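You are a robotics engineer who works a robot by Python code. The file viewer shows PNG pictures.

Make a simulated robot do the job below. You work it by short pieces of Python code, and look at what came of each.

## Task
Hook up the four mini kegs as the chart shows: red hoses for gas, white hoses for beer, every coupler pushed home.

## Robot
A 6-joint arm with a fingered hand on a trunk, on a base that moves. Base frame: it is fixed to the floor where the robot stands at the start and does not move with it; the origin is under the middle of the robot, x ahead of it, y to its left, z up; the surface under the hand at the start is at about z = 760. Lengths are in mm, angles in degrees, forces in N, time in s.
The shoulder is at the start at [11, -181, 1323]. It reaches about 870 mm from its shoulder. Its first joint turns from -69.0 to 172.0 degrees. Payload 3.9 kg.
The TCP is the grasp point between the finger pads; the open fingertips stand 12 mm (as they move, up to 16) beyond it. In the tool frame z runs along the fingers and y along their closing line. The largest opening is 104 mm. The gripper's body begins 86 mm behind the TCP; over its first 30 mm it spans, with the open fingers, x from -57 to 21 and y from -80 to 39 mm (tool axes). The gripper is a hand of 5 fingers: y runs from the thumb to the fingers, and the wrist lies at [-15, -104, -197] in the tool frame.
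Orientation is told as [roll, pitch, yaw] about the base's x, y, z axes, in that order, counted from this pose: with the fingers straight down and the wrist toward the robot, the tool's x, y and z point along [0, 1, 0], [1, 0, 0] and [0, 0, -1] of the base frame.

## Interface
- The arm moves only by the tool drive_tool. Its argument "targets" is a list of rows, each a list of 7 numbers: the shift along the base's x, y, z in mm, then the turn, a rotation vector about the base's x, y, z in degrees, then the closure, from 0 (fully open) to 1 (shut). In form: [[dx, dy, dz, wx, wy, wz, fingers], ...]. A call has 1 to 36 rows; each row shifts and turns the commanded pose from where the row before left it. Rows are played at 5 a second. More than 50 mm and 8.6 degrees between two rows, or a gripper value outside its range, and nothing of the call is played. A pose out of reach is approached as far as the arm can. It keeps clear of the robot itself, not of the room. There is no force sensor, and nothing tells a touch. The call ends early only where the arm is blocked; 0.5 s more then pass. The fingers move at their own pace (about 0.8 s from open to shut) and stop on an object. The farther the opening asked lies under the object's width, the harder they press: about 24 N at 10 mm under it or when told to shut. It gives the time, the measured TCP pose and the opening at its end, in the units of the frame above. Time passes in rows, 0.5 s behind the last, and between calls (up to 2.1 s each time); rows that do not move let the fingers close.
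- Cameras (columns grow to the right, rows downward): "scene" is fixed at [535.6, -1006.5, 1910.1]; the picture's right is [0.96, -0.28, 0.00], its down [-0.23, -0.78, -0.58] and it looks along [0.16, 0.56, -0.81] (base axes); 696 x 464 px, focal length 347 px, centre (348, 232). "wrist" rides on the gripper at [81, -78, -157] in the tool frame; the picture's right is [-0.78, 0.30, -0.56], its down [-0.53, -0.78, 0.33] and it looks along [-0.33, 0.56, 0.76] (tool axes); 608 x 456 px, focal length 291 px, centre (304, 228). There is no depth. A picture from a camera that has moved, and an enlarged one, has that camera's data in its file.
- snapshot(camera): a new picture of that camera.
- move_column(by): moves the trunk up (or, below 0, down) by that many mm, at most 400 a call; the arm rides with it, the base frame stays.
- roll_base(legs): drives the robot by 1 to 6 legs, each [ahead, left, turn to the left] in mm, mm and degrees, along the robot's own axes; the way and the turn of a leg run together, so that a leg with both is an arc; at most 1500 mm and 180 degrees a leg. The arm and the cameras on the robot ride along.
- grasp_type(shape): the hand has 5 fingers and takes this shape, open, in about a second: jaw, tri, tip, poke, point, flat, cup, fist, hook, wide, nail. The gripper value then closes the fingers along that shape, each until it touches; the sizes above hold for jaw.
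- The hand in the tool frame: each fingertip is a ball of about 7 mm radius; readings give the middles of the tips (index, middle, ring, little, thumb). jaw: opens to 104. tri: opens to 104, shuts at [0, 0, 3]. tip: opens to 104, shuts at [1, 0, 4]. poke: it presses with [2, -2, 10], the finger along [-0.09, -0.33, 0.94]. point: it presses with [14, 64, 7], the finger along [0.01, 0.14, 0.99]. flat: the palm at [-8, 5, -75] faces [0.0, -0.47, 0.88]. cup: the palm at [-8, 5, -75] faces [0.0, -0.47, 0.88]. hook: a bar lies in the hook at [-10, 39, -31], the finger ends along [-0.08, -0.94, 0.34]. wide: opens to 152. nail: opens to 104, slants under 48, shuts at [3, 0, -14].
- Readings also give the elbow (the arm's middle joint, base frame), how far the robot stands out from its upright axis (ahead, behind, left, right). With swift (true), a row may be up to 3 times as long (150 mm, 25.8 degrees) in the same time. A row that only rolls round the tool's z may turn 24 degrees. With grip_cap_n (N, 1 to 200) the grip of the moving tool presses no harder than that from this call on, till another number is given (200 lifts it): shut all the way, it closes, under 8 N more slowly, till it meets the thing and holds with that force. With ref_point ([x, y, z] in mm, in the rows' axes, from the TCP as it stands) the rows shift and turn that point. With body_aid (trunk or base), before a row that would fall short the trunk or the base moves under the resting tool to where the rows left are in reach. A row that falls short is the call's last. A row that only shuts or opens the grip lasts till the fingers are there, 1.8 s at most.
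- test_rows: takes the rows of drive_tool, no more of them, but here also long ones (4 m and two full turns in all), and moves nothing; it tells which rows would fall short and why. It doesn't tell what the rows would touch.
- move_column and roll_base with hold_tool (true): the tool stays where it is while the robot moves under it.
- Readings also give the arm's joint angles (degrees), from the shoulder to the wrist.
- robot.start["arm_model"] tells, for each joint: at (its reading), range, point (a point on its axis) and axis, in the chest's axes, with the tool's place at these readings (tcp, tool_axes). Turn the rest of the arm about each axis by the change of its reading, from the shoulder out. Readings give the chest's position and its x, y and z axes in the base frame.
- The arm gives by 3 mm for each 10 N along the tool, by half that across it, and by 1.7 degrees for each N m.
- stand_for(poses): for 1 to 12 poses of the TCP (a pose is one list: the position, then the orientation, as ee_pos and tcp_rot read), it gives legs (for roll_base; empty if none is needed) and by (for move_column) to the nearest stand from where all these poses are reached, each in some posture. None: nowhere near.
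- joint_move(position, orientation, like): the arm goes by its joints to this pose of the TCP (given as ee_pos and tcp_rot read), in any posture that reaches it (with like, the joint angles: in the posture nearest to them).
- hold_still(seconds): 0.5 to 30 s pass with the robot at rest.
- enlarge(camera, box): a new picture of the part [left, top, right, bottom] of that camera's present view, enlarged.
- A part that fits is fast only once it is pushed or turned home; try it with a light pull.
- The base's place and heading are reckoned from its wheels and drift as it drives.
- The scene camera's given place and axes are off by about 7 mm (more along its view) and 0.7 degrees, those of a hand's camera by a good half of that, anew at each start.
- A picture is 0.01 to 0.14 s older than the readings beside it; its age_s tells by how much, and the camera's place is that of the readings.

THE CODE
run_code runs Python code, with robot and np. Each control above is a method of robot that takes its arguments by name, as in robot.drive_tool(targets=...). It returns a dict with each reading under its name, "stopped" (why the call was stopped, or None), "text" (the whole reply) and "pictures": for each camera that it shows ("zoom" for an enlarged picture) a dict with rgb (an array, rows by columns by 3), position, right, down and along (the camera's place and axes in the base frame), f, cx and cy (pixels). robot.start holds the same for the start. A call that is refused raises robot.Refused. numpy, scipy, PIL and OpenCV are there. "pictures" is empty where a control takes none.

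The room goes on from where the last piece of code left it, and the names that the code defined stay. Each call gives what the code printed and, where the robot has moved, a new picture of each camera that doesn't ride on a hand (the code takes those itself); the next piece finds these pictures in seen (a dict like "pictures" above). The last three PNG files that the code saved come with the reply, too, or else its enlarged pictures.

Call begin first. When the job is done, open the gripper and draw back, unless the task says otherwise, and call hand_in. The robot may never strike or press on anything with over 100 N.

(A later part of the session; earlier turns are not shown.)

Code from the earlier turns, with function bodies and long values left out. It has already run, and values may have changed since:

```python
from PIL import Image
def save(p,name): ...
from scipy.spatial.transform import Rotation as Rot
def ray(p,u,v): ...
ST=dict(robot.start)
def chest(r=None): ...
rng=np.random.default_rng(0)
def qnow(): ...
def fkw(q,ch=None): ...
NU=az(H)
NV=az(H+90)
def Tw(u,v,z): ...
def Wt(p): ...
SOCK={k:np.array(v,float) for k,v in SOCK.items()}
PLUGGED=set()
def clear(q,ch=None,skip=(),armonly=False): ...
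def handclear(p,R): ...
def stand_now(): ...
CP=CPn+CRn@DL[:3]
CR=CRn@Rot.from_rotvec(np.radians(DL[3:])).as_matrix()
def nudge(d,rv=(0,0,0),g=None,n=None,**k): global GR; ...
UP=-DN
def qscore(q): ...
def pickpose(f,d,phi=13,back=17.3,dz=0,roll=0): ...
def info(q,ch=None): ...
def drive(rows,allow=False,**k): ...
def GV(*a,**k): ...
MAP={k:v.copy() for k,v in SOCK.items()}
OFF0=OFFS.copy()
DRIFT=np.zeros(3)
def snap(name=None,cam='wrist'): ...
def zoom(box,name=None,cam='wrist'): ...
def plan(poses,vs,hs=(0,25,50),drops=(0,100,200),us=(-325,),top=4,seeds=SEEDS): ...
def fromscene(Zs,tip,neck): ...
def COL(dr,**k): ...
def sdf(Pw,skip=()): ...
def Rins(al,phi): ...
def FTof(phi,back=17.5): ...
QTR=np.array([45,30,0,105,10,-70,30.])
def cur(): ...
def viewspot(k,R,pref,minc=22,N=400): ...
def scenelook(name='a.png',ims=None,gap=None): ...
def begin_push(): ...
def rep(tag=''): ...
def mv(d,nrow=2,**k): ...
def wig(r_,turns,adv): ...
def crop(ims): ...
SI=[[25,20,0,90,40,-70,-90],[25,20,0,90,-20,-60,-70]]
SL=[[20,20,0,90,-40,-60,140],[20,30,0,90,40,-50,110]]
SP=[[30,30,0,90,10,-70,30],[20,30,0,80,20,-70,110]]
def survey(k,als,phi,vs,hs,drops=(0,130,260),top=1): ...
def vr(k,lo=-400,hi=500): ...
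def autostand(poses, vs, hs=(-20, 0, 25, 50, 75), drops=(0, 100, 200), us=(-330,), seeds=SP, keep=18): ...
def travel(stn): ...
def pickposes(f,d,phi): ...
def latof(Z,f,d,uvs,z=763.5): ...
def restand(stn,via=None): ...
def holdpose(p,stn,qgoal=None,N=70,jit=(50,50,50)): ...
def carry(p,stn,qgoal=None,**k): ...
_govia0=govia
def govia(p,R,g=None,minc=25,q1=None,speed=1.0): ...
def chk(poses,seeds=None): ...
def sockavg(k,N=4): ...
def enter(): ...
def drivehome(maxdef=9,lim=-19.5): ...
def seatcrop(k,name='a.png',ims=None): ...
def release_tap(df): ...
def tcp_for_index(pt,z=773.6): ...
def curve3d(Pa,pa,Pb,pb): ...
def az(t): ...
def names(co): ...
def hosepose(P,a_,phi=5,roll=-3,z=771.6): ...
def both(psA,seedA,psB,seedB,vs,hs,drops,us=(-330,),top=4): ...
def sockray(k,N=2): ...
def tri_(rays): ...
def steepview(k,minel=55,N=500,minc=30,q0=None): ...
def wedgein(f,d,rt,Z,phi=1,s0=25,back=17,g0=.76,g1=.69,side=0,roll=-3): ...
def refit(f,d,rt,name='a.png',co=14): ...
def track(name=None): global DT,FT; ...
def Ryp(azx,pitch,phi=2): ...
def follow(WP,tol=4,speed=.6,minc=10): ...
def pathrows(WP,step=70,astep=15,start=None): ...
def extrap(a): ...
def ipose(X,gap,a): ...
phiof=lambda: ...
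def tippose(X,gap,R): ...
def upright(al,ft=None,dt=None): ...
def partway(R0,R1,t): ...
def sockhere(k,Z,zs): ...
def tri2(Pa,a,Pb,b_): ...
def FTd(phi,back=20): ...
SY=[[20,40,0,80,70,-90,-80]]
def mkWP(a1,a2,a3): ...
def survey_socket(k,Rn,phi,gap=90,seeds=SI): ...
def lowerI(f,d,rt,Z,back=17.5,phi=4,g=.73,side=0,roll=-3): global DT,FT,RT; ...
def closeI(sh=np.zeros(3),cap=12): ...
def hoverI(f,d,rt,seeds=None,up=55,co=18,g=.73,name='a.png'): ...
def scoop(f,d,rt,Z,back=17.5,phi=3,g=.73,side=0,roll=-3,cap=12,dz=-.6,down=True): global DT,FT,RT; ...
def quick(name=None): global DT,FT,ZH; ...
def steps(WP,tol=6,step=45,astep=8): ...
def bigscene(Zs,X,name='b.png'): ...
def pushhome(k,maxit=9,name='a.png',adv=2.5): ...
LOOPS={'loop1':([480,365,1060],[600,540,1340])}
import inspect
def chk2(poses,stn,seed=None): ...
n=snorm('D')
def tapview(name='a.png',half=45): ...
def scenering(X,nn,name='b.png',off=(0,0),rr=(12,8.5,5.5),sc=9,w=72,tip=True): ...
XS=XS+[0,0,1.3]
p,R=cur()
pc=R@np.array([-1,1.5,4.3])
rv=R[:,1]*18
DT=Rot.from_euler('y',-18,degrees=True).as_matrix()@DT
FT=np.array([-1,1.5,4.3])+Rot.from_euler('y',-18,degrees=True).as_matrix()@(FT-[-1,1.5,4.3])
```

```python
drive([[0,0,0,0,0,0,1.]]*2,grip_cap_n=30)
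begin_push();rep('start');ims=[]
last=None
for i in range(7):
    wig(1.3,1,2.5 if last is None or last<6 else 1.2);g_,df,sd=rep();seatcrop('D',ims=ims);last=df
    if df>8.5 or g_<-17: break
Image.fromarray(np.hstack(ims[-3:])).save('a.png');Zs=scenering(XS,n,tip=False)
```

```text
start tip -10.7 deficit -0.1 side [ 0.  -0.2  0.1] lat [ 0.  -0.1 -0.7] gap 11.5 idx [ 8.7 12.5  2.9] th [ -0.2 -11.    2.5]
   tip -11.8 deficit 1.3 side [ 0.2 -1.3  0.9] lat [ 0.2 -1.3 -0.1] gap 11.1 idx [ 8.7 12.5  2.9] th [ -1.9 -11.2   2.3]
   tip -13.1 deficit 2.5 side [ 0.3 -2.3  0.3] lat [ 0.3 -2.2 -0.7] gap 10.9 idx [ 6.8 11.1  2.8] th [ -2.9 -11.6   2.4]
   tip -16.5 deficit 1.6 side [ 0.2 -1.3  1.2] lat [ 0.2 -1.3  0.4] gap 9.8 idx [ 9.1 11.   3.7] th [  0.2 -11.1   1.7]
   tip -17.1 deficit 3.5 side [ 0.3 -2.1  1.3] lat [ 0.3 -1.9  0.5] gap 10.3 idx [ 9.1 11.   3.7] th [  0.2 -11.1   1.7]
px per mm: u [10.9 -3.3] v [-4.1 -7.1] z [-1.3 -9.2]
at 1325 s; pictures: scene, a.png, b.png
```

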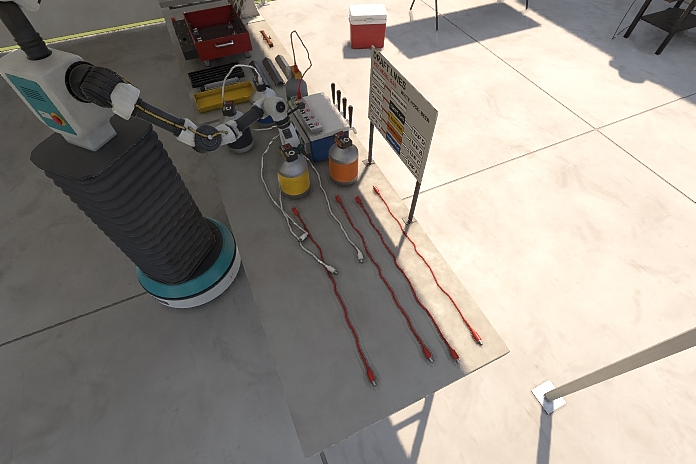

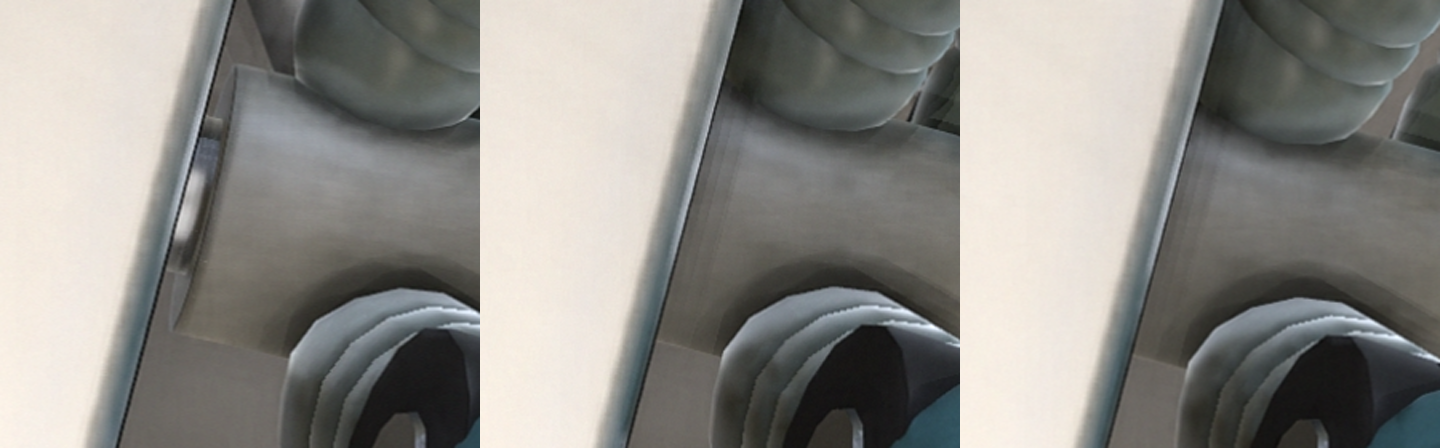

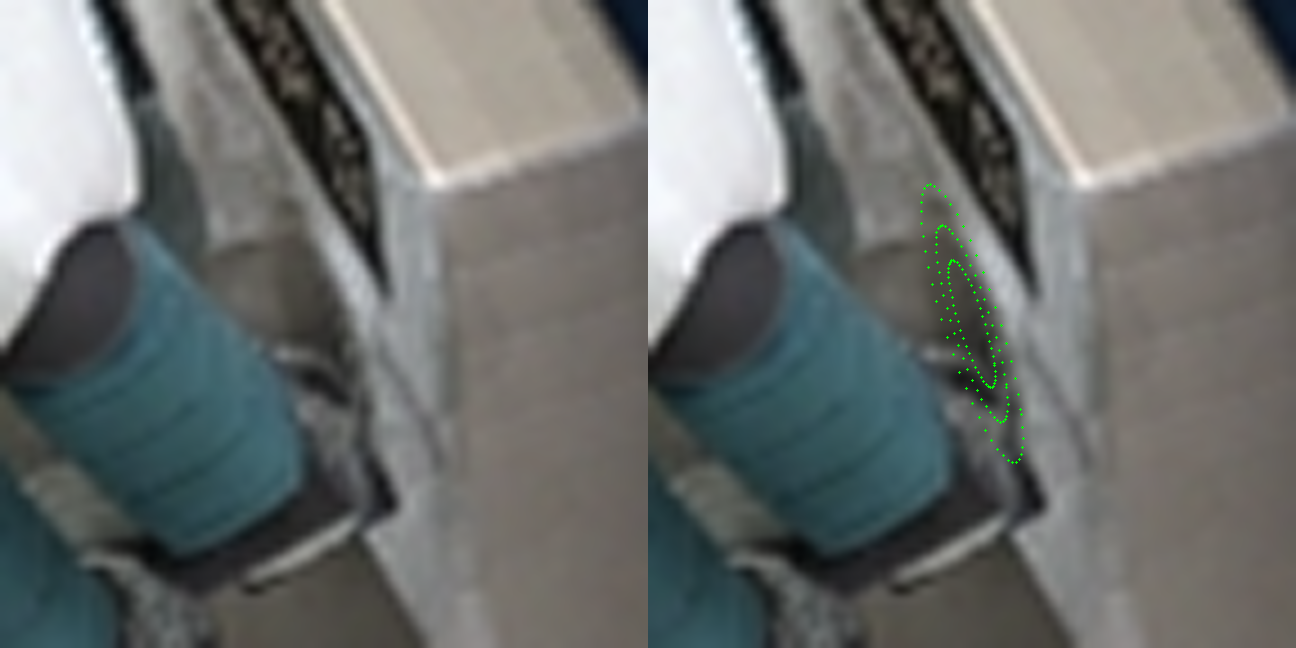

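```python
p,R=cur();chk([(p+n*4,R),(p-R[:,2]*32+n*10,R),(p-R[:,2]*32+n*45+[0,0,5]+NV*10,R)])
mv(n*(df+1),3);nudge([0,0,0],g=.7);p,R=cur();nudge(-R[:,2]*32+n*6,n=3);nudge(n*35+[0,0,5]+NV*12,n=3)
PLUGGED.add('D');ims=[];seatcrop('D',ims=ims);seatcrop('C',ims=ims);Image.fromarray(np.hstack(ims)).save('a.png');Zs=scenering(XS,n,tip=False);save(snap(),'w.png')
```

```text
(array([ 20.,  39.,   0.,  66.,  17., -87., 137.]), 26, (105, 'kegl', 17), [(14, 'box', 8), (40, 'kegl', 5)])
   (array([ 13.,  45.,   0.,  78.,  24., -92., 141.]), 21, (114, 'kegl', 17), [(27, 'kegl', 5), (41, 'box', 9)])
   (array([  5.,  48.,   0.,  90.,  28., -95., 149.]), 18, (108, 'kegs', 15), [(29, 'kegl', 15), (74, 'box', 9)])
px per mm: u [10.9 -3.3] v [-4.1 -7.1] z [-1.3 -9.2]
at 1329 s; pictures: scene, a.png, b.png, w.png
```

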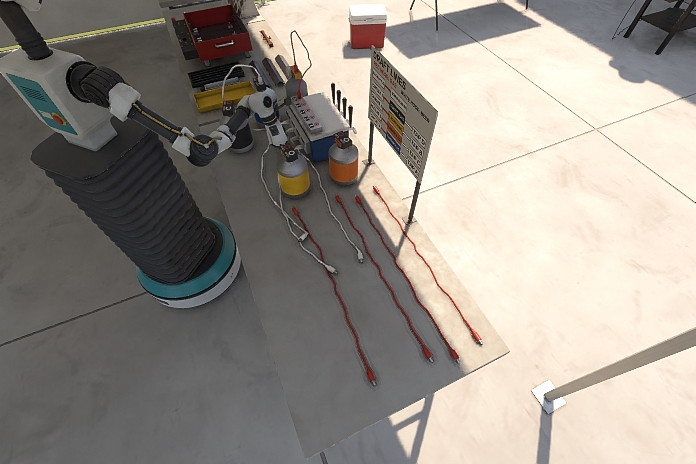

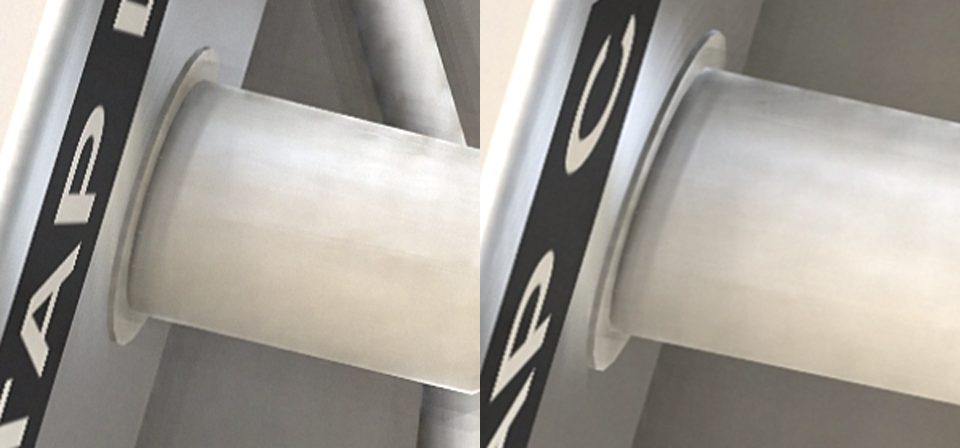

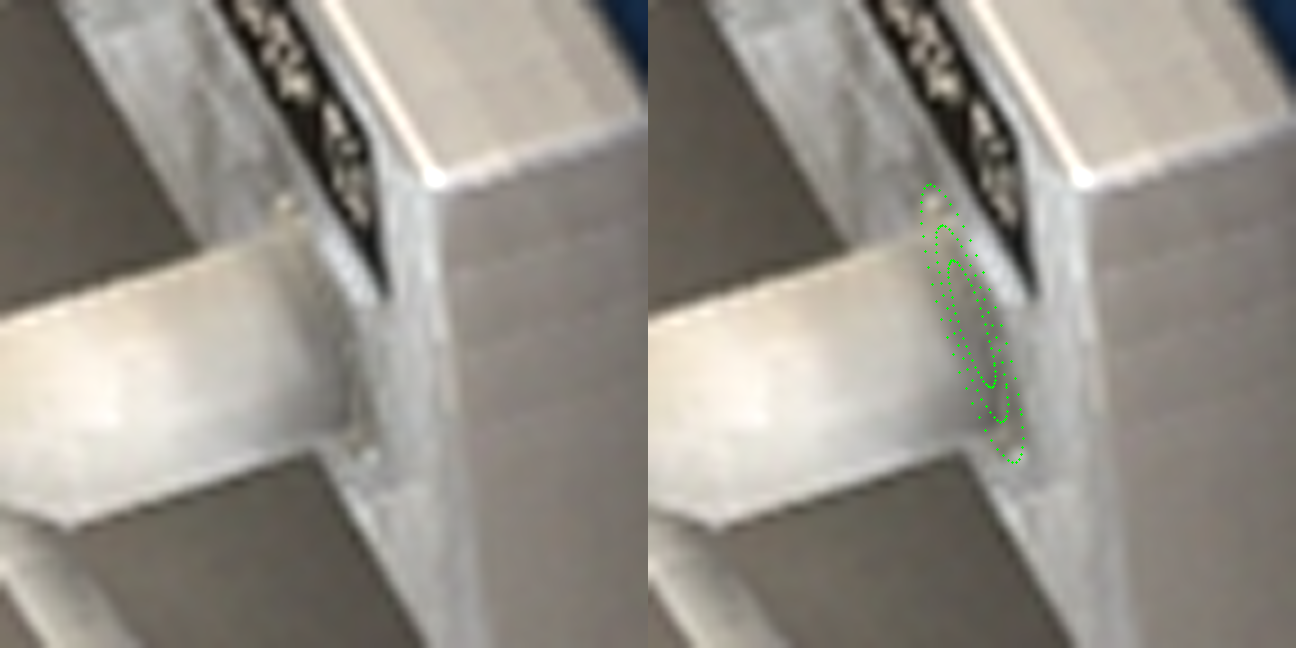

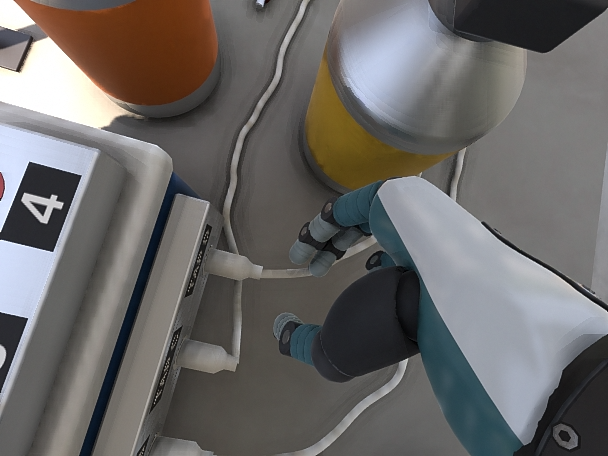

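```python
for k in MAP: print(k,Wt(MAP[k]))
print(LOOPS,SP,SI,SL,SY,QTR)
```

```text
IN [491.4 371.7 945.3]
o1 [491.7 317.5 945.4]
o2 [491.9 263.4 945.6]
o3 [492.1 209.3 945.7]
o4 [492.3 155.4 945.9]
A [421.1 362.6 841.8]
B [421.6 296.2 841.3]
C [422.1 229.9 841.3]
D [422.5 163.7 841.3]
lG [317.5  22.  986. ]
lB [321.7 -20.  986. ]
aG [543.9   1.9 986. ]
aB [550.3 -39.7 986. ]
pG [348.8 543.2 985.8]
pB [348.6 501.2 986. ]
sG [175.2 412.7 986.6]
sB [162.8 372.8 986.8]
bot [ 524.4  472.5 1017.5]
{'loop1': ([480, 365, 1060], [600, 540, 1340])} [[30, 30, 0, 90, 10, -70, 30], [20, 30, 0, 80, 20, -70, 110]] [[25, 20, 0, 90, 40, -70, -90], [25, 20, 0, 90, -20, -60, -70]] [[20, 20, 0, 90, -40, -60, 140], [20, 30, 0, 90, 40, -50, 110]] [[20, 40, 0, 80, 70, -90, -80]] [ 45.  30.   0. 105.  10. -70.  30.]
at 1329 s; pictures: none, as the robot has not moved
```

```python
p,R=cur();chk([(p+[0,0,60]+n*20+NV*15,R),(p+[0,0,150]+n*50+NV*15,R),(p+[0,0,230]+n*70+NV*15,R)])
nudge([0,0,60]+n*20+NV*15,n=3);nudge([0,0,90]+n*30,n=3);nudge([0,0,80]+n*20,n=3)
W1=snap();save(W1,'w.png');Zs=zoom([190,20,370,140],'s.png','scene')
```

```text
(array([   4.,   54.,    0.,  102.,   35., -104.,  157.]), 9, (132, 'kegs', 15), [(68, 'kegl', 5), (110, 'box', 9)])
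   None
at 1333 s; pictures: scene, w.png, s.png
```

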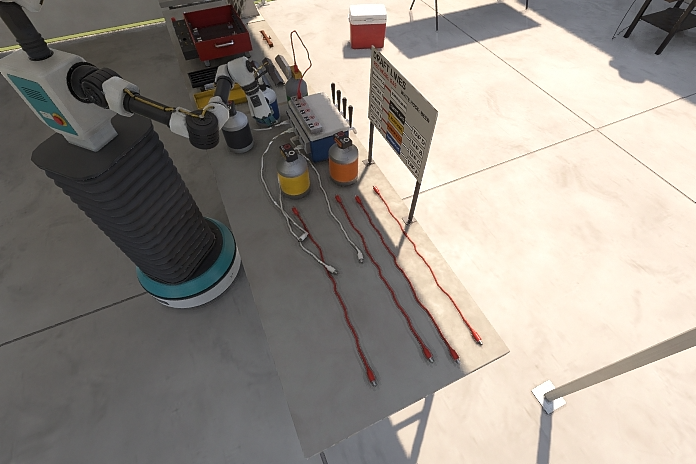

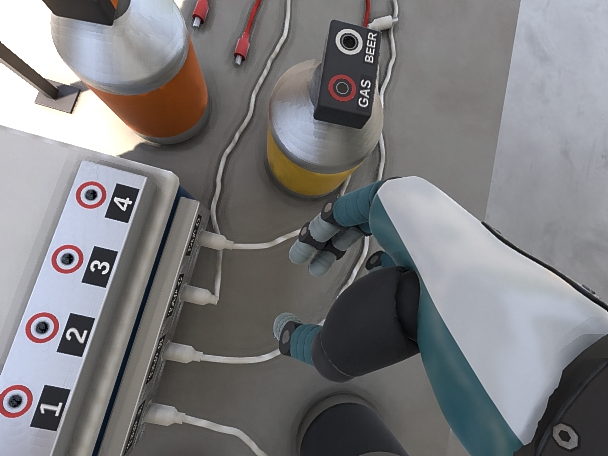

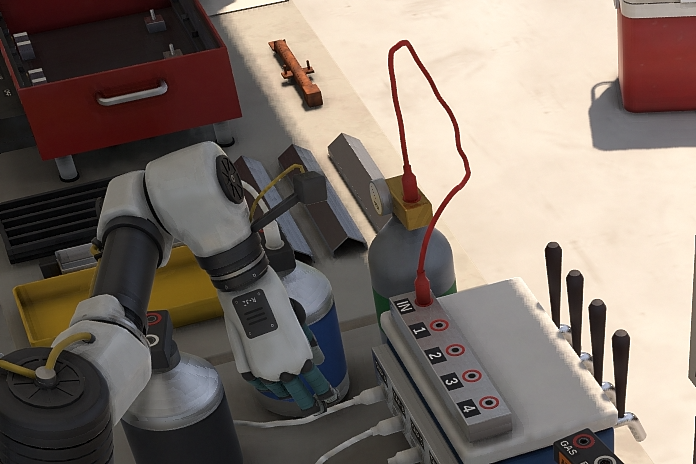

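```python
print(np.round(qnow()),qscore(qnow()),clear(qnow()),stand_now())
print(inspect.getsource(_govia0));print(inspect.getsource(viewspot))
def lookat(X,dist=(300,450),minc=70,N=4000,cond=None,q0=None,maxel=60):
    q0=qnow() if q0 is None else q0;best=None;ch=chest()
    for i in range(N):
        q=np.array([rng.uniform(-60,110),rng.uniform(10,80),0,rng.uniform(40,130),rng.uniform(-100,100),rng.uniform(-105,-20),rng.uniform(-160,160)])
        p,R=fkw(q,ch);c=p+R@CP;v=X-c;L=np.linalg.norm(v)
        if not dist[0]<L<dist[1]: continue
        dc=CR.T@R.T@v
        if dc[2]<=0: continue
        uv=(304+291*dc[0]/dc[2],228+291*dc[1]/dc[2])
        if not(130<uv[0]<280 and 110<uv[1]<260): continue
        if -v[2]/L>np.sin(np.radians(maxel)) or qscore(q)<8: continue
        if cond and not cond(p,R,c): continue
        cst=np.abs((q-q0)*[1,1,0,1,.6,.6,.4]).sum()
        if (best is None or cst<best[0]) and clear(q)[0]>minc: best=(cst,q)
    return None if best is None else best[1]
qv=lookat(Tw(270,470,1000),dist=(330,520),N=30000,cond=lambda p,R,c:Wt(p)[1]<250 and Wt(c)[0]<200);print(info(qv),Wt(fkw(qv)[0]+fkw(qv)[1]@CP))
```

```text
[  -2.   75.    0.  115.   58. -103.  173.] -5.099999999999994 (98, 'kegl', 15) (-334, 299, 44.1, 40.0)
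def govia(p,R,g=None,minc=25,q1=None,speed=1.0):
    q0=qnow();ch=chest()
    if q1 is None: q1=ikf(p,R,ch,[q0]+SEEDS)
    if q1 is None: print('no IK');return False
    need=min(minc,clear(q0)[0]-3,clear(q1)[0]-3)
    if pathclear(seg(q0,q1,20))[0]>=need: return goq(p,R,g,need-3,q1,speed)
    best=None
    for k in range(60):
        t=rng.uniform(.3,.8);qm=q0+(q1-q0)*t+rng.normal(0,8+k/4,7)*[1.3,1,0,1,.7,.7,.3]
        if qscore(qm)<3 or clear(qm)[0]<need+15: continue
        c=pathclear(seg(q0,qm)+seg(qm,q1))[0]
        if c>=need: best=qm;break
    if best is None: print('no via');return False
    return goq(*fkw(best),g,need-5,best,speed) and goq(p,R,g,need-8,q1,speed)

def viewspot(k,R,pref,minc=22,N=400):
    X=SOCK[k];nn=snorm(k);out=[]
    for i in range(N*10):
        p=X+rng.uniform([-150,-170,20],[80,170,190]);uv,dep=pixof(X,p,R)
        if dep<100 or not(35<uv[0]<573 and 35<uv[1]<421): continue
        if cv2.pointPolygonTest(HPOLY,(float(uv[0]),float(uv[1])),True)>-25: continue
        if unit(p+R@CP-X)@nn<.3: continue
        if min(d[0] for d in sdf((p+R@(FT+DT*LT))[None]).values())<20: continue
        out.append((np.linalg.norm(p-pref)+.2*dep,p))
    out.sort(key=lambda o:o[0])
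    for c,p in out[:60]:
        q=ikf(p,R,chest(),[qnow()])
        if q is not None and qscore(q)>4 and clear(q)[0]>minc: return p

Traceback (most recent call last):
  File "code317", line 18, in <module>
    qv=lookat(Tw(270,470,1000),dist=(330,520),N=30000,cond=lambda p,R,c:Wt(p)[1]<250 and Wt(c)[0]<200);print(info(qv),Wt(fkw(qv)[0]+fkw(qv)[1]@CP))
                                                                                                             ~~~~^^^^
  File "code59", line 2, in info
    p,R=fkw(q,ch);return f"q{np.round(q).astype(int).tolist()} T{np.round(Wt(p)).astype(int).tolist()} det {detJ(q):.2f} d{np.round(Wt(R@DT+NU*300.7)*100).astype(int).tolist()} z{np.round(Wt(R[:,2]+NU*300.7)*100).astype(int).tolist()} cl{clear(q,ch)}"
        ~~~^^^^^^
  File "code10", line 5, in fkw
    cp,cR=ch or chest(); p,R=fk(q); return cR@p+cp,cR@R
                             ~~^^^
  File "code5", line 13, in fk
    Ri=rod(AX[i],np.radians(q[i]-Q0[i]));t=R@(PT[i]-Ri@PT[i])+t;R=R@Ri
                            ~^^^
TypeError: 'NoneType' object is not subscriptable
at 1333 s; pictures: none, as the robot has not moved
```

```python
COL(0);print(info(QTR));GV(*fkw(QTR),q1=QTR)
W1=snap();save(W1,'w.png');Zs=zoom([190,20,370,140],'s.png','scene')
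```

```text
stand (-334, 299, 44.1, 0.0) None
q[45, 30, 0, 105, 10, -70, 30] T[399, 435, 1338] det -0.76 d[-29, 95, -12] z[54, 46, -70] cl(82, 'loop1', 16)
t 1338.5 pos [631.8, 529.6, 1337.6] rot [18.3, -42.6, 22.4] gap 34.4 q [45.3, 29.3, 0.0, 105.3, 9.2, -70.7, 29.6] base [-75.0, 291.5, 52.2] stop None
at 1339 s; pictures: scene, w.png, s.png
```

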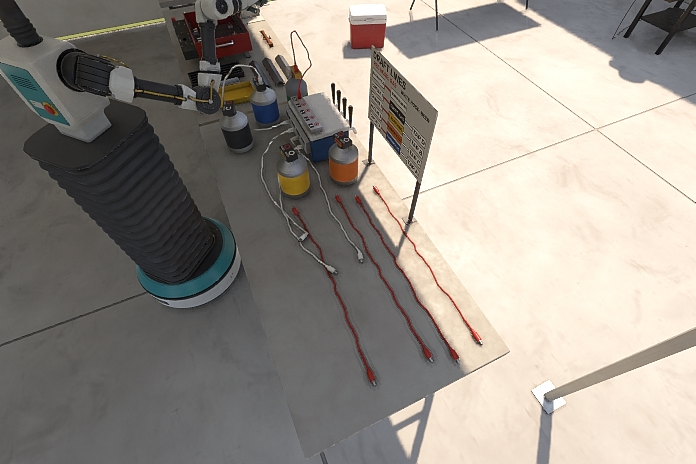

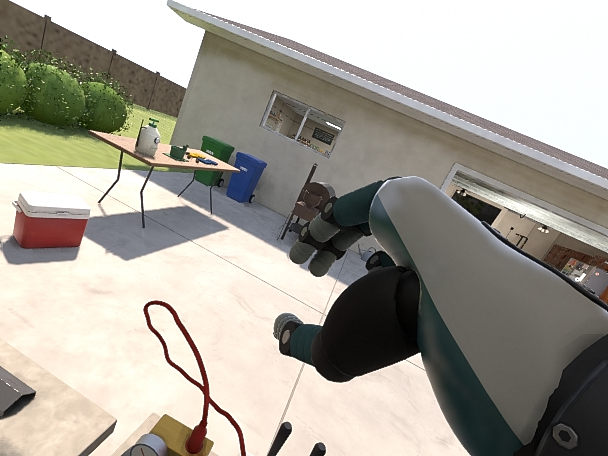

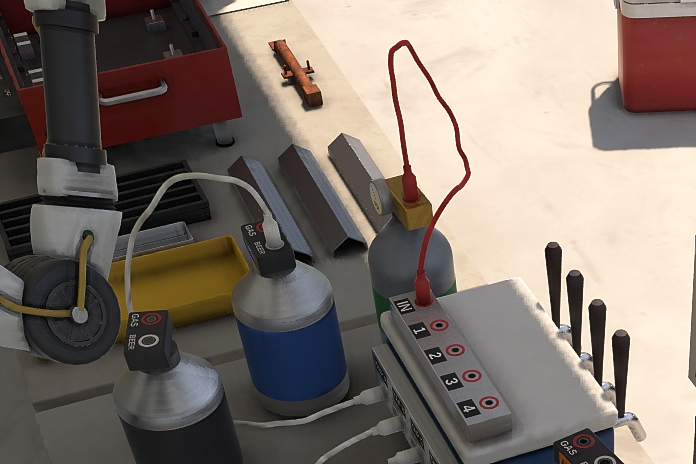

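```python
ZsA=Zs
LOOPS['w1tmp']=([130,440,760],[350,560,1170])
qv=lookat(Tw(250,490,980),dist=(330,620),N=30000,cond=lambda p,R,c:Wt(c)[0]<260,maxel=65,minc=60)
print(None if qv is None else (info(qv),Wt(fkw(qv)[0]+fkw(qv)[1]@CP)))
```

```text
("q[24, 59, 0, 112, 61, -85, 4] T[310, 339, 1152] det -0.40 d[-82, 37, -44] z[9, -1, -100] cl(72, 'w1tmp', 15)", array([ 191.6,  320.7, 1296.3]))
at 1339 s; pictures: none, as the robot has not moved
```

```python
GV(*fkw(qv),q1=qv,minc=40);W1=snap();save(W1,'w.png');save(ZsA,'s.png')
```

```text
t 1340.7 pos [554.5, 422.2, 1151.3] rot [-4.6, -2.0, 67.2] gap 34.4 q [25.0, 57.3, 0.0, 112.7, 60.0, -86.9, 4.5] base [-74.9, 291.5, 52.3] stop None
at 1341 s; pictures: scene, w.png, s.png
```

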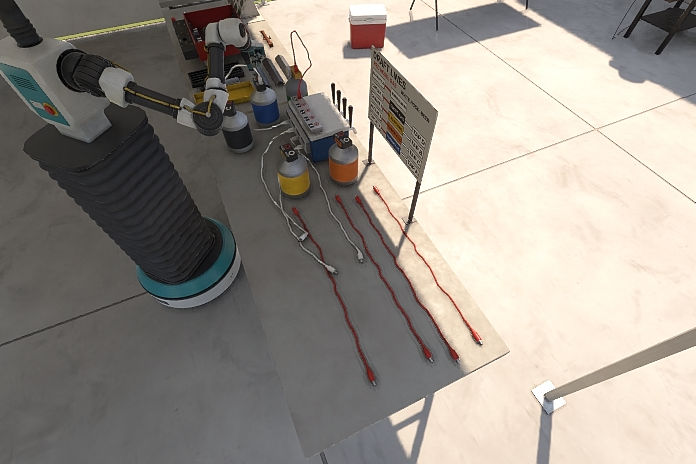

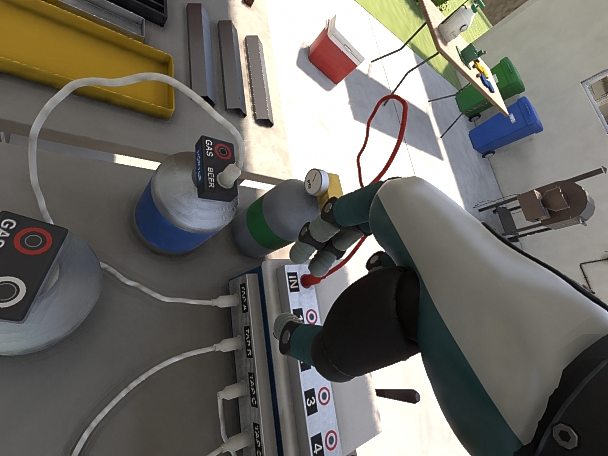

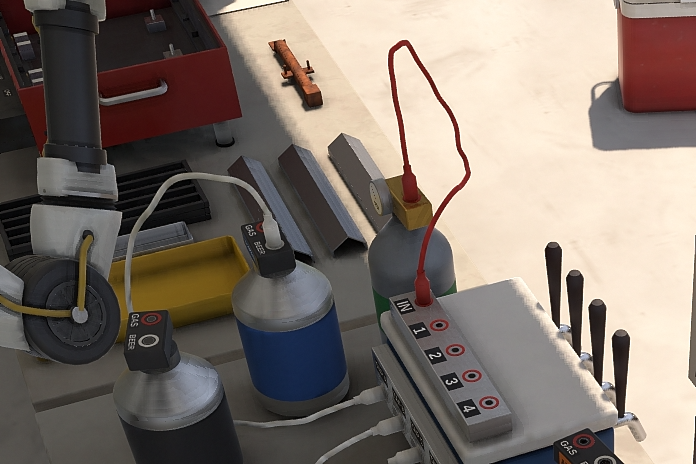

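```python
def curve3(Pa,pa,Pb,pb,mono=True):
    pb=np.array(pb,float);t=np.linspace(0,len(pb)-1,300);B=np.c_[np.interp(t,range(len(pb)),pb[:,0]),np.interp(t,range(len(pb)),pb[:,1])]
    RB=[ray(Pb,*b_) for b_ in B];out=[]
    for uv in pa:
        o,dd=ray(Pa,*uv);E=[]
        for o2,d2 in RB:
            s=np.linalg.lstsq(np.c_[dd,-d2],o2-o,rcond=None)[0];E.append((np.linalg.norm(o+dd*s[0]-o2-d2*s[1]),o2+d2*s[1]))
        e=np.array([a[0] for a in E]);loc=[i for i in range(len(e)) if e[i]<=e[max(i-1,0)] and e[i]<=e[min(i+1,len(e)-1)] and e[i]<15]
        print(uv,[(round(t[i],1),round(e[i],1),Wt(E[i][1]).round().tolist()) for i in loc])
curve3(ZsA,[(268,213),(255,193),(238,180),(212,176),(186,175),(165,183),(150,207),(135,230),(128,260),(130,305)],W1,[(238,172),(240,163),(241,145),(232,127),(212,110),(185,90),(165,78),(145,76),(110,82),(80,82),(62,93),(42,115),(32,140),(33,175),(42,205),(50,222)])
print()
curve3(ZsA,[(424,262),(432,225),(450,195),(467,172),(456,125),(435,92),(412,48),(400,43),(392,70),(400,125),(408,170)],W1,[(320,278),(345,262),(362,240),(378,180),(398,148),(405,115),(400,100),(388,97),(370,120),(366,140),(358,160),(362,186),(345,200)])
```

```text
(268, 213) [(np.float64(1.5), np.float64(0.2), [353.0, 531.0, 1013.0]), (np.float64(3.1), np.float64(0.1), [365.0, 606.0, 971.0])]
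(255, 193) [(np.float64(2.0), np.float64(5.4), [338.0, 522.0, 1042.0])]
(238, 180) [(np.float64(2.0), np.float64(5.4), [318.0, 495.0, 1077.0])]
(212, 176) [(np.float64(0.2), np.float64(0.0), [286.0, 434.0, 1125.0]), (np.float64(3.6), np.float64(0.1), [296.0, 516.0, 1081.0])]
(186, 175) [(np.float64(4.7), np.float64(0.3), [269.0, 528.0, 1083.0])]
(165, 183) [(np.float64(6.3), np.float64(0.0), [245.0, 549.0, 1068.0])]
(150, 207) [(np.float64(7.6), np.float64(0.5), [221.0, 558.0, 1039.0])]
(135, 230) [(np.float64(8.7), np.float64(0.1), [197.0, 567.0, 1011.0]), (np.float64(15.0), np.float64(1.1), [185.0, 387.0, 1112.0])]
(128, 260) [(np.float64(9.8), np.float64(0.2), [179.0, 583.0, 967.0]), (np.float64(13.1), np.float64(0.0), [172.0, 439.0, 1051.0])]
(130, 305) [(np.float64(10.4), np.float64(0.0), [166.0, 629.0, 881.0]), (np.float64(12.4), np.float64(0.2), [161.0, 508.0, 955.0])]

(424, 262) [(np.float64(0.4), np.float64(0.1), [500.0, 385.0, 992.0])]
(432, 225) [(np.float64(1.5), np.float64(0.7), [522.0, 408.0, 1022.0])]
(450, 195) [(np.float64(2.2), np.float64(1.1), [562.0, 452.0, 1026.0]), (np.float64(11.8), np.float64(0.5), [584.0, 522.0, 985.0])]
(467, 172) [(np.float64(2.6), np.float64(0.8), [603.0, 503.0, 1020.0]), (np.float64(11.0), np.float64(0.3), [617.0, 547.0, 995.0])]
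(456, 125) [(np.float64(3.4), np.float64(0.2), [611.0, 552.0, 1055.0]), (np.float64(9.2), np.float64(0.7), [638.0, 638.0, 1008.0])]
(435, 92) [(np.float64(4.0), np.float64(0.1), [591.0, 561.0, 1095.0]), (np.float64(8.0), np.float64(0.2), [623.0, 667.0, 1042.0])]
(412, 48) [(np.float64(5.5), np.float64(0.2), [585.0, 619.0, 1124.0]), (np.float64(6.7), np.float64(0.1), [596.0, 654.0, 1107.0])]
(400, 43) [(np.float64(6.0), np.float64(1.5), [572.0, 623.0, 1129.0])]
(392, 70) [(np.float64(4.6), np.float64(0.1), [538.0, 553.0, 1135.0]), (np.float64(7.5), np.float64(0.3), [557.0, 623.0, 1101.0])]
(400, 125) [(np.float64(3.2), np.float64(0.0), [525.0, 500.0, 1098.0]), (np.float64(9.4), np.float64(0.4), [543.0, 566.0, 1064.0])]
(408, 170) [(np.float64(2.4), np.float64(0.2), [513.0, 449.0, 1071.0]), (np.float64(11.4), np.float64(0.5), [526.0, 496.0, 1045.0])]
at 1341 s; pictures: none, as the robot has not moved
```

```python
LOOPS.clear()
CURVES={}
def addcurve(k,P):
    P=np.array(P,float);out=[P[0]]
    for a,b in zip(P[:-1],P[1:]):
        m=max(1,int(np.linalg.norm(b-a)/18));out+=[a+(b-a)*(i+1)/m for i in range(m)]
    CURVES[k]=np.array(out)-[DRIFT@NU,DRIFT@NV,0]
addcurve('w1',[(350,508,1035),(340,512,1060),(318,512,1077),(296,516,1081),(269,528,1083),(245,549,1068),(221,558,1039),(197,567,1011),(179,570,967),(170,560,900),(180,520,820),(230,470,770)])
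addcurve('r1',[(495,380,992),(522,408,1022),(562,452,1026),(603,503,1020),(611,552,1055),(591,561,1095),(585,619,1124),(572,630,1129),(557,623,1101),(543,566,1075),(526,496,1075)])
if 'sdf0' not in globals(): sdf0=sdf
SOFT=15
def sdf(Pw,skip=()):
    D=sdf0(Pw,skip)
    if CURVES:
        P=Wt(Pw)-[DRIFT@NU,DRIFT@NV,0]
        for k,C in CURVES.items():
            if k not in skip: D['h'+k]=np.sqrt(((P[:,None,:]-C[None])**2).sum(-1).min(1))-5+SOFT
    return D
print(OFF0)
import time;t0=time.time()
for phi,als in ((35,(-110,-90,-70,-50)),(155,(-90,-70,-50,-30))):
    survey('pG',als,phi,range(700,1301,100),(-50,-25,0,25,50),drops=(0,130,260),top=2)
print(time.time()-t0)
```

```text
[7.5 5.  0. ]
pG phi 35 al -110 [(31, 'kegp', 9), (44, 'plpB', 10)]
   (29.1, 29, (162, 'left', 18), (-325, 1100, 25, 130), [[36, 52, 62, -15, -79, 2], [47, 53, 63, -16, -84, -8]])
   (27.6, 28, (164, 'kegp', 15), (-325, 1000, 25, 0), [[32, 34, 53, -33, -74, 15], [35, 37, 62, -30, -83, 6]])
pG phi 35 al -90 [(29, 'kegp', 9), (46, 'plpB', 10)]
   (37.1, 37, (136, 'hw1', 17), (-325, 1000, 25, 0), [[15, 42, 74, -19, -66, 7], [17, 48, 83, -11, -76, 1]])
   (30.4, 30, (127, 'hw1', 12), (-325, 900, 25, 0), [[21, 28, 77, -31, -73, 3], [26, 31, 85, -27, -83, -5]])
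pG phi 35 al -70 [(32, 'kegp', 9), (46, 'plpB', 10)]
   (38.4, 38, (104, 'hw1', 16), (-325, 900, 25, 0), [[7, 38, 91, -15, -62, -3], [10, 45, 100, -7, -73, -7]])
   (35.0, 35, (96, 'hw1', 17), (-325, 1100, 0, 130), [[49, 26, 71, 2, -57, -48], [58, 27, 72, 3, -66, -52]])
pG phi 35 al -50 [(21, 'hw1', 2), (33, 'kegp', 9)]
   (43.3, 44, (75, 'hw1', 17), (-325, 1100, 0, 130), [[45, 36, 76, 33, -56, -69], [54, 37, 77, 32, -66, -69]])
   (33.5, 33, (75, 'hw1', 17), (-325, 1000, 0, 130), [[41, 25, 89, 18, -64, -61], [51, 26, 90, 19, -74, -62]])
pG phi 155 al -90 [(19, 'kegp', 10), (61, 'plpB', 9)]
pG phi 155 al -70 [(15, 'kegp', 10), (54, 'plpB', 9)]
   (8.3, 8, (84, 'left', 18), (-325, 1100, 25, 260), [[72, 46, 41, -50, -105, 151], [87, 45, 34, -61, -102, 145]])
   (-3.5, -3, (159, 'left', 9), (-325, 1000, 25, 130), [[59, 31, 30, -52, -107, 171], [64, 33, 36, -56, -111, 161]])
pG phi 155 al -50 [(12, 'kegp', 10), (45, 'plpB', 9)]
   (20.3, 20, (82, 'left', 18), (-325, 1200, 25, 260), [[45, 67, 59, -15, -91, 148], [68, 62, 51, -31, -87, 133]])
   (17.1, 17, (59, 'left', 18), (-325, 1100, 0, 260), [[76, 15, 49, -60, -89, 139], [87, 14, 45, -62, -90, 133]])
pG phi 155 al -30 [(16, 'kegp', 10), (34, 'plpB', 9)]
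   (22.0, 30, (43, 'left', 18), (-325, 1200, 0, 260), [[70, 30, 59, -35, -70, 123], [81, 29, 55, -36, -72, 116]])
   (21.5, 21, (120, 'left', 9), (-325, 1100, 0, 130), [[50, 17, 55, -50, -66, 142], [56, 18, 59, -47, -72, 132]])
13.035836935043335
at 1341 s; pictures: none, as the robot has not moved
```

```python
t0=time.time()
SI2=[[30,35,0,60,-35,-75,20],[40,30,0,50,-45,-85,60]]
for phi in (5,20,38):
  for al in (-120,-140,-160):
    R=Rins(al,phi);p=SOCK['pG']-R@FTof(phi,19);print(phi,al,handclear(p,R)[:2])
    plan([(p,R),(p+UP*80,R)],range(600,1301,100),hs=(25,50,75),drops=(0,130),seeds=SI2[:1],top=2)
print(time.time()-t0)
```

```text
5 -120 [(19, 'kegp', 9), (55, 'plpB', 9)]
   (16.4, 16, (112, 'left', 9), (-325, 900, 25, 130), [[51, 22, 41, -71, -92, 3], [55, 24, 49, -71, -93, -9]])
   (14.6, 15, (118, 'left', 15), (-325, 1000, 25, 130), [[49, 32, 40, -64, -84, 4], [53, 34, 47, -63, -86, -7]])
5 -140 [(22, 'kegp', 9), (45, 'plpB', 9)]
   (0.6, 1, (119, 'left', 15), (-325, 900, 50, 130), [[40, 52, 30, -42, -108, 13], [41, 57, 39, -44, -112, 2]])
   (-15.3, -15, (120, 'left', 15), (-325, 1000, 50, 130), [[47, 58, 10, -45, -91, 19], [37, 65, 29, -36, -101, 6]])
5 -160 [(19, 'kegp', 8), (33, 'plpB', 9)]
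20 -120 [(25, 'kegp', 9), (51, 'plpB', 10)]
   (22.9, 23, (139, 'left', 9), (-325, 1000, 25, 130), [[48, 34, 49, -49, -87, 3], [55, 35, 53, -50, -90, -6]])
   (16.3, 16, (131, 'left', 9), (-325, 900, 25, 130), [[51, 23, 51, -58, -94, 3], [58, 25, 55, -60, -97, -7]])
20 -140 [(27, 'kegp', 9), (43, 'plpB', 9)]
   (5.1, 5, (146, 'hr1', 17), (-325, 1000, 50, 130), [[24, 66, 38, -12, -103, 22], [25, 72, 44, -11, -108, 15]])
20 -160 [(25, 'kegp', 8), (31, 'plpB', 9)]
38 -120 [(33, 'kegp', 9), (41, 'plpB', 10)]
   (23.6, 24, (170, 'kegp', 16), (-325, 1100, 25, 130), [[49, 47, 49, -24, -80, 6], [59, 48, 49, -28, -84, -3]])
   (18.9, 19, (153, 'hw1', 9), (-325, 900, 25, 0), [[43, 23, 44, -44, -85, 24], [46, 25, 53, -43, -93, 14]])
38 -140 [(34, 'kegp', 9), (37, 'plpB', 10)]
   (6.7, 7, (141, 'hw1', 9), (-325, 900, 25, 130), [[67, 25, 32, -50, -102, 24], [75, 26, 32, -54, -105, 17]])
   (3.5, 4, (158, 'hr1', 17), (-325, 1000, 50, 0), [[15, 60, 36, 1, -92, 42], [-2, 74, 54, 23, -102, 46]])
38 -160 [(26, 'plpB', 9), (33, 'kegp', 9)]
   (-2.1, -2, (101, 'hr1', 16), (-325, 900, 50, 130), [[56, 58, 24, -27, -113, 37], [69, 59, 23, -40, -114, 29]])
5.657732725143433
at 1341 s; pictures: none, as the robot has not moved
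```

```python
t0=time.time()
for phi in (10,25,38):
  for al in (-15,-30,-45):
    R=Rins(al,phi);p=SOCK['pG']-R@FTof(phi,19);print(phi,al,handclear(p,R)[:3])
    plan([(p,R),(p+UP*80,R)],range(700,1201,100),hs=(-25,0,25),drops=(0,130),seeds=SI[:1],top=1)
print('--- o4 L')
for phi in (155,145):
    survey('o4',(-30,0,30,60),phi,range(-100,801,100),(0,25,50),drops=(0,130,260),top=1)
print(time.time()-t0)
```

```text
10 -15 [(-4, 'hw1', 2), (18, 'kegp', 9), (27, 'plpB', 8)]
   (14.0, 16, (31, 'kegs', 17), (-325, 800, 0, 130), [[27, 14, 107, 39, -49, -101], [35, 15, 111, 36, -60, -94]])
10 -30 [(-14, 'hw1', 2), (21, 'kegp', 9), (37, 'plpB', 8)]
   (25.7, 26, (51, 'hw1', 16), (-325, 900, 0, 130), [[26, 20, 103, 26, -41, -87], [34, 22, 107, 26, -53, -83]])
10 -45 [(19, 'hw1', 2), (23, 'kegp', 9), (46, 'plpB', 8)]
   (23.5, 24, (51, 'hw1', 17), (-325, 1000, 0, 130), [[28, 25, 93, 10, -36, -70], [36, 27, 98, 13, -47, -71]])
25 -15 [(-8, 'hw1', 2), (25, 'kegp', 9), (25, 'plpB', 8)]
   (39.3, 44, (69, 'kegs', 17), (-325, 1000, 0, 130), [[38, 44, 84, 75, -56, -106], [46, 45, 86, 73, -64, -99]])
25 -30 [(-10, 'hw1', 2), (28, 'kegp', 9), (35, 'plpB', 8)]
   (39.3, 39, (69, 'hw1', 17), (-325, 1000, 0, 130), [[34, 37, 92, 48, -51, -83], [42, 39, 94, 48, -61, -80]])
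25 -45 [(17, 'hw1', 2), (29, 'kegp', 9), (44, 'plpB', 8)]
   (36.2, 36, (68, 'hw1', 17), (-325, 1000, 0, 130), [[35, 27, 93, 20, -53, -67], [44, 28, 95, 22, -64, -67]])
38 -15 [(-8, 'hw1', 2), (21, 'plpB', 8), (31, 'kegp', 8)]
   (32.6, 33, (81, 'hw1', 16), (-325, 900, 0, 0), [[34, 25, 77, 57, -61, -102], [38, 27, 84, 55, -69, -94]])
38 -30 [(-1, 'hw1', 2), (30, 'plpB', 8), (33, 'kegp', 9)]
   (39.8, 40, (74, 'hw1', 17), (-325, 1000, 0, 0), [[35, 30, 70, 52, -52, -94], [39, 32, 77, 49, -61, -86]])
38 -45 [(14, 'hw1', 2), (34, 'kegp', 9), (39, 'plpB', 8)]
   (42.0, 44, (73, 'hw1', 17), (-325, 1100, 0, 130), [[48, 38, 73, 42, -60, -75], [57, 39, 73, 40, -69, -75]])
--- o4 L
o4 phi 155 al -30 [(8, 'man', 10), (10, 'box', 11)]
   (4.3, 4, (31, 'box', 15), (-325, 100, 50, 260), [[77, 19, 38, -65, -108, 156], [86, 19, 35, -69, -109, 150]])
o4 phi 155 al 0 [(10, 'man', 10), (12, 'box', 11)]
   (23.3, 28, (45, 'kegs', 11), (-325, 400, 25, 130), [[38, 22, 66, -43, -63, 140], [44, 23, 72, -38, -71, 130]])
o4 phi 155 al 30 [(6, 'man', 11), (10, 'box', 11)]
   (30.7, 31, (72, 'kegl', 17), (-325, 400, 25, 130), [[26, 36, 79, -6, -43, 117], [31, 40, 86, 1, -54, 111]])
o4 phi 155 al 60 [(-1, 'kegl', 1), (10, 'man', 10)]
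o4 phi 145 al -30 [(15, 'man', 11), (22, 'box', 11)]
   (6.5, 6, (33, 'kegs', 9), (-325, 400, 50, 130), [[31, 49, 59, -20, -101, 157], [37, 52, 64, -21, -107, 149]])
o4 phi 145 al 0 [(17, 'man', 10), (24, 'box', 11)]
   (23.3, 28, (45, 'kegs', 11), (-325, 400, 25, 130), [[43, 21, 65, -36, -71, 128], [50, 22, 69, -34, -78, 119]])
o4 phi 145 al 30 [(12, 'man', 11), (21, 'box', 11)]
   (42.5, 43, (94, 'kegl', 17), (-325, 400, 25, 130), [[31, 36, 79, -1, -55, 104], [38, 38, 84, 3, -65, 99]])
o4 phi 145 al 60 [(17, 'man', 10), (25, 'kegl', 1)]
   (21.3, 26, (42, 'kegl', 17), (-325, 400, 25, 260), [[41, 64, 88, 57, -55, 74], [59, 59, 85, 54, -70, 69]])
18.821067571640015
at 1341 s; pictures: none, as the robot has not moved
```

```python
Zs=zoom([240,170,400,290],'s.png','scene')
```

```text
at 1341 s; pictures: s.png
```

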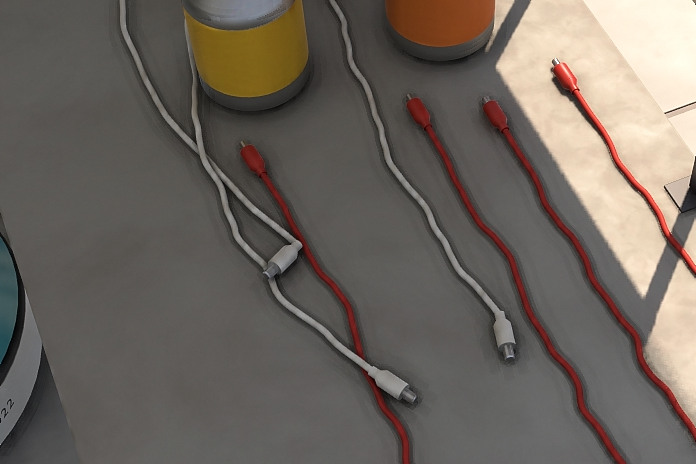

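```python
fr2,dr2=fromscene(Zs,(241,142),(263,176))
pp,Rp=pickpose(fr2,dr2,3,17.5,-.6,-3)
WP=[(pp,Rp),(Tw(205,-90,792),Ryp(115,0,3)),(Tw(185,20,792),Ryp(110,0,3)),(Tw(190,110,795),Ryp(150,0,3)),(Tw(195,150,800),Ryp(185,5,3)),(Tw(215,180,850),Ryp(190,40,3)),(Tw(250,220,950),Ryp(190,65,3)),(Tw(290,330,1080),Ryp(180,65,3)),(Tw(300,400,1100),Ryp(165,60,3))]
for p,R in WP: print(Wt(p).round(),handclear(p,R)[:2])
o=plan(WP,range(200,601,50),hs=(0,10,20,30,40),drops=(0,60,120),us=(-335,),seeds=SP+SY,top=5)
```

```text
scene plug [ 267.2 -107.3  769.3] 96.2 56
[ 269. -125.  773.] [(33, 'table', 8), (48, 'kegl', 15)]
[205. -90. 792.] [(36, 'kegl', 15), (54, 'table', 8)]
[185.  20. 792.] [(15, 'kegl', 16), (54, 'table', 8)]
[190. 110. 795.] [(32, 'kegl', 4), (57, 'table', 8)]
[195. 150. 800.] [(34, 'kegl', 0), (62, 'table', 8)]
[215. 180. 850.] [(93, 'kegl', 2), (104, 'table', 8)]
[250. 220. 950.] [(92, 'kegs', 15), (119, 'kegl', 8)]
[ 290.  330. 1080.] [(114, 'kegs', 15), (157, 'hw1', 14)]
[ 300.  400. 1100.] [(83, 'hw1', 15), (113, 'plpB', 9)]
   (-20.6, -21, (34, 'kegl', 17), (-335, 300, 30, 0), [[-10, 54, 58, 76, -24, -14], [-31, 66, 77, 100, -20, -31], [-32, 53, 95, 36, -25, 26], [-13, 48, 91, 74, -49, -41], [3, 41, 82, 76, -74, -77], [-17, 47, 106, 71, -38, -85], [-20, 46, 115, 49, -20, -80], [10, 15, 121, 20, -62, -72], [25, -11, 109, -12, -68, -70]])
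   (-31.0, -31, (34, 'kegl', 17), (-335, 350, 20, 60), [[7, 54, 57, 73, -38, -21], [-15, 67, 76, 95, -36, -33], [-23, 60, 99, 52, -33, 13], [-1, 48, 93, 75, -63, -43], [14, 38, 84, 73, -88, -77], [-7, 49, 109, 76, -50, -88], [-10, 51, 119, 65, -31, -88], [22, 10, 123, 27, -75, -79], [34, -18, 111, -9, -79, -79]])
   (-31.1, -31, (32, 'kegl', 17), (-335, 250, 30, 0), [[-12, 50, 68, 55, -24, 7], [-31, 61, 85, 71, -20, -5], [-26, 45, 98, 30, -34, 25], [-8, 40, 94, 63, -54, -35], [6, 34, 84, 68, -76, -73], [-11, 36, 106, 59, -46, -82], [-12, 32, 116, 44, -32, -85], [16, 2, 117, 12, -65, -80], [28, -18, 101, -19, -64, -70]])
   (-38.7, -39, (32, 'kegl', 17), (-335, 200, 30, 0), [[-12, 45, 73, 39, -27, 19], [-27, 55, 90, 53, -26, 7], [-20, 36, 100, 24, -43, 23], [-3, 31, 94, 53, -59, -33], [10, 26, 84, 60, -79, -70], [-5, 25, 106, 49, -54, -82], [-5, 19, 114, 38, -41, -90], [20, -8, 111, 5, -64, -84], [31, -23, 92, -25, -59, -66]])
at 1341 s; pictures: none, as the robot has not moved
```

```python
WA=[(pp,Rp),(Tw(200,-90,792),Ryp(100,0,3)),(Tw(178,10,792),Ryp(92,0,3)),(Tw(190,100,795),Ryp(90,0,3)),(Tw(205,150,795),Ryp(90,0,3))]
for p,R in WA: print(Wt(p).round(),handclear(p,R)[:2])
o=plan(WA,range(300,601,50),hs=(-10,0,10,20),drops=(0,60),us=(-335,),seeds=SP+SY,top=3)
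WB=[(Tw(205,150,795),Ryp(90,0,3)),(Tw(205,165,800),Ryp(140,0,3)),(Tw(210,180,810),Ryp(175,10,3)),(Tw(240,220,880),Ryp(185,40,3)),(Tw(280,280,990),Ryp(185,60,3)),(Tw(310,400,1100),Ryp(165,58,3))]
for p,R in WB: print(Wt(p).round(),handclear(p,R)[:2])
o=plan(WB,range(450,851,50),hs=(-10,0,10,20,30),drops=(0,60,120),us=(-335,),seeds=SP+SY,top=4)
```

```text
[ 269. -125.  773.] [(33, 'table', 8), (48, 'kegl', 15)]
[200. -90. 792.] [(43, 'kegl', 15), (54, 'table', 8)]
[178.  10. 792.] [(27, 'kegl', 14), (54, 'table', 8)]
[190. 100. 795.] [(35, 'kegl', 16), (57, 'table', 8)]
[205. 150. 795.] [(53, 'kegl', 6), (57, 'table', 8)]
   (15.0, 15, (88, 'kegl', 15), (-335, 300, 20, 60), [[2, 51, 69, 60, -37, -6], [-24, 64, 92, 53, -29, 20], [-19, 47, 106, 23, -47, 40], [-6, 25, 107, 10, -64, 31], [1, 14, 104, 2, -67, 26]])
   (13.1, 13, (90, 'kegl', 15), (-335, 300, 20, 0), [[12, 43, 51, 63, -35, -24], [-12, 49, 80, 54, -34, 1], [-14, 36, 94, 21, -44, 29], [-5, 20, 95, 7, -54, 27], [0, 12, 92, 0, -56, 25]])
   (10.2, 10, (91, 'kegl', 15), (-335, 350, 10, 60), [[29, 40, 47, 58, -48, -32], [4, 48, 79, 58, -49, -11], [-3, 37, 98, 31, -55, 16], [4, 19, 100, 14, -65, 15], [8, 10, 98, 5, -67, 13]])
[205. 150. 795.] [(53, 'kegl', 6), (57, 'table', 8)]
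[205. 165. 800.] [(61, 'kegl', 1), (62, 'table', 8)]
[210. 180. 810.] [(60, 'kegl', 0), (71, 'table', 8)]
[240. 220. 880.] [(71, 'kegs', 15), (118, 'kegl', 7)]
[280. 280. 990.] [(60, 'kegs', 15), (179, 'kegl', 1)]
[ 310.  400. 1100.] [(81, 'hw1', 15), (109, 'plpB', 9)]
   (15.6, 16, (59, 'kegl', 17), (-335, 550, 10, 120), [[-1, 53, 98, 43, -54, 21], [17, 52, 80, 80, -74, -49], [28, 47, 73, 80, -92, -86], [11, 61, 96, 97, -62, -99], [11, 64, 110, 92, -45, -94], [42, 13, 118, 28, -91, -68]])
   (14.2, 14, (63, 'kegl', 17), (-335, 550, 10, 60), [[3, 42, 87, 39, -52, 10], [20, 43, 67, 74, -73, -59], [31, 40, 58, 72, -90, -96], [12, 51, 87, 90, -66, -106], [10, 54, 104, 87, -48, -102], [32, 12, 115, 27, -82, -72]])
   (12.3, 12, (62, 'kegl', 17), (-335, 600, 10, 120), [[-2, 59, 92, 53, -48, 15], [22, 53, 68, 83, -77, -59], [34, 48, 60, 79, -95, -95], [12, 64, 87, 104, -65, -108], [8, 74, 102, 111, -41, -108], [39, 28, 118, 40, -85, -64]])
   (7.6, 8, (62, 'kegl', 17), (-335, 500, 20, 0), [[-11, 42, 85, 31, -39, 25], [3, 48, 70, 82, -58, -56], [13, 45, 63, 82, -75, -94], [-7, 57, 90, 97, -46, -107], [-12, 63, 107, 88, -24, -98], [18, 19, 117, 21, -71, -64]])
at 1341 s; pictures: none, as the robot has not moved
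```

```python
travel((-335,300,20,60))
fr2,dr2,Z=hoverI(fr2,dr2,4.0,seeds=[[2,51,0,69,60,-37,-6]],g=.73)
```

```text
t 1343.7 pos [629.3, 531.6, 1340.7] rot [18.8, -42.5, 22.3] gap 34.3 q [45.6, 29.4, 0.0, 105.6, 9.7, -70.9, 29.7] base [-74.9, 291.5, 52.3] stop None
stand (-331, 299, 20.1, -2.0) None
stand (-331, 299, 20.1, 60.0) None
q[-5, 60, 0, 77, 64, -38, 2] T[270, -134, 826] det -0.40 d[-20, 92, -32] z[5, 6, -100] cl(57, 'kegl', 15)
t 1348.4 pos [708.1, 53.9, 1235.7] rot [0.9, -34.2, 3.7] gap 28.0 q [41.7, 53.1, 0.0, 93.4, 26.9, -66.0, 22.6] base [-72.4, 292.0, 28.3] stop None
t 1351.4 pos [584.8, -54.4, 829.5] rot [2.8, -2.9, 14.0] gap 27.8 q [-6.0, 61.3, 0.0, 79.1, 61.7, -37.5, 5.8] base [-72.4, 292.0, 28.3] stop None
plug [ 277.6 -105.   769.3] 97.7 score 0.76 tool [24.6  5.7 61.2]
at 1351 s; pictures: scene, a.png
```

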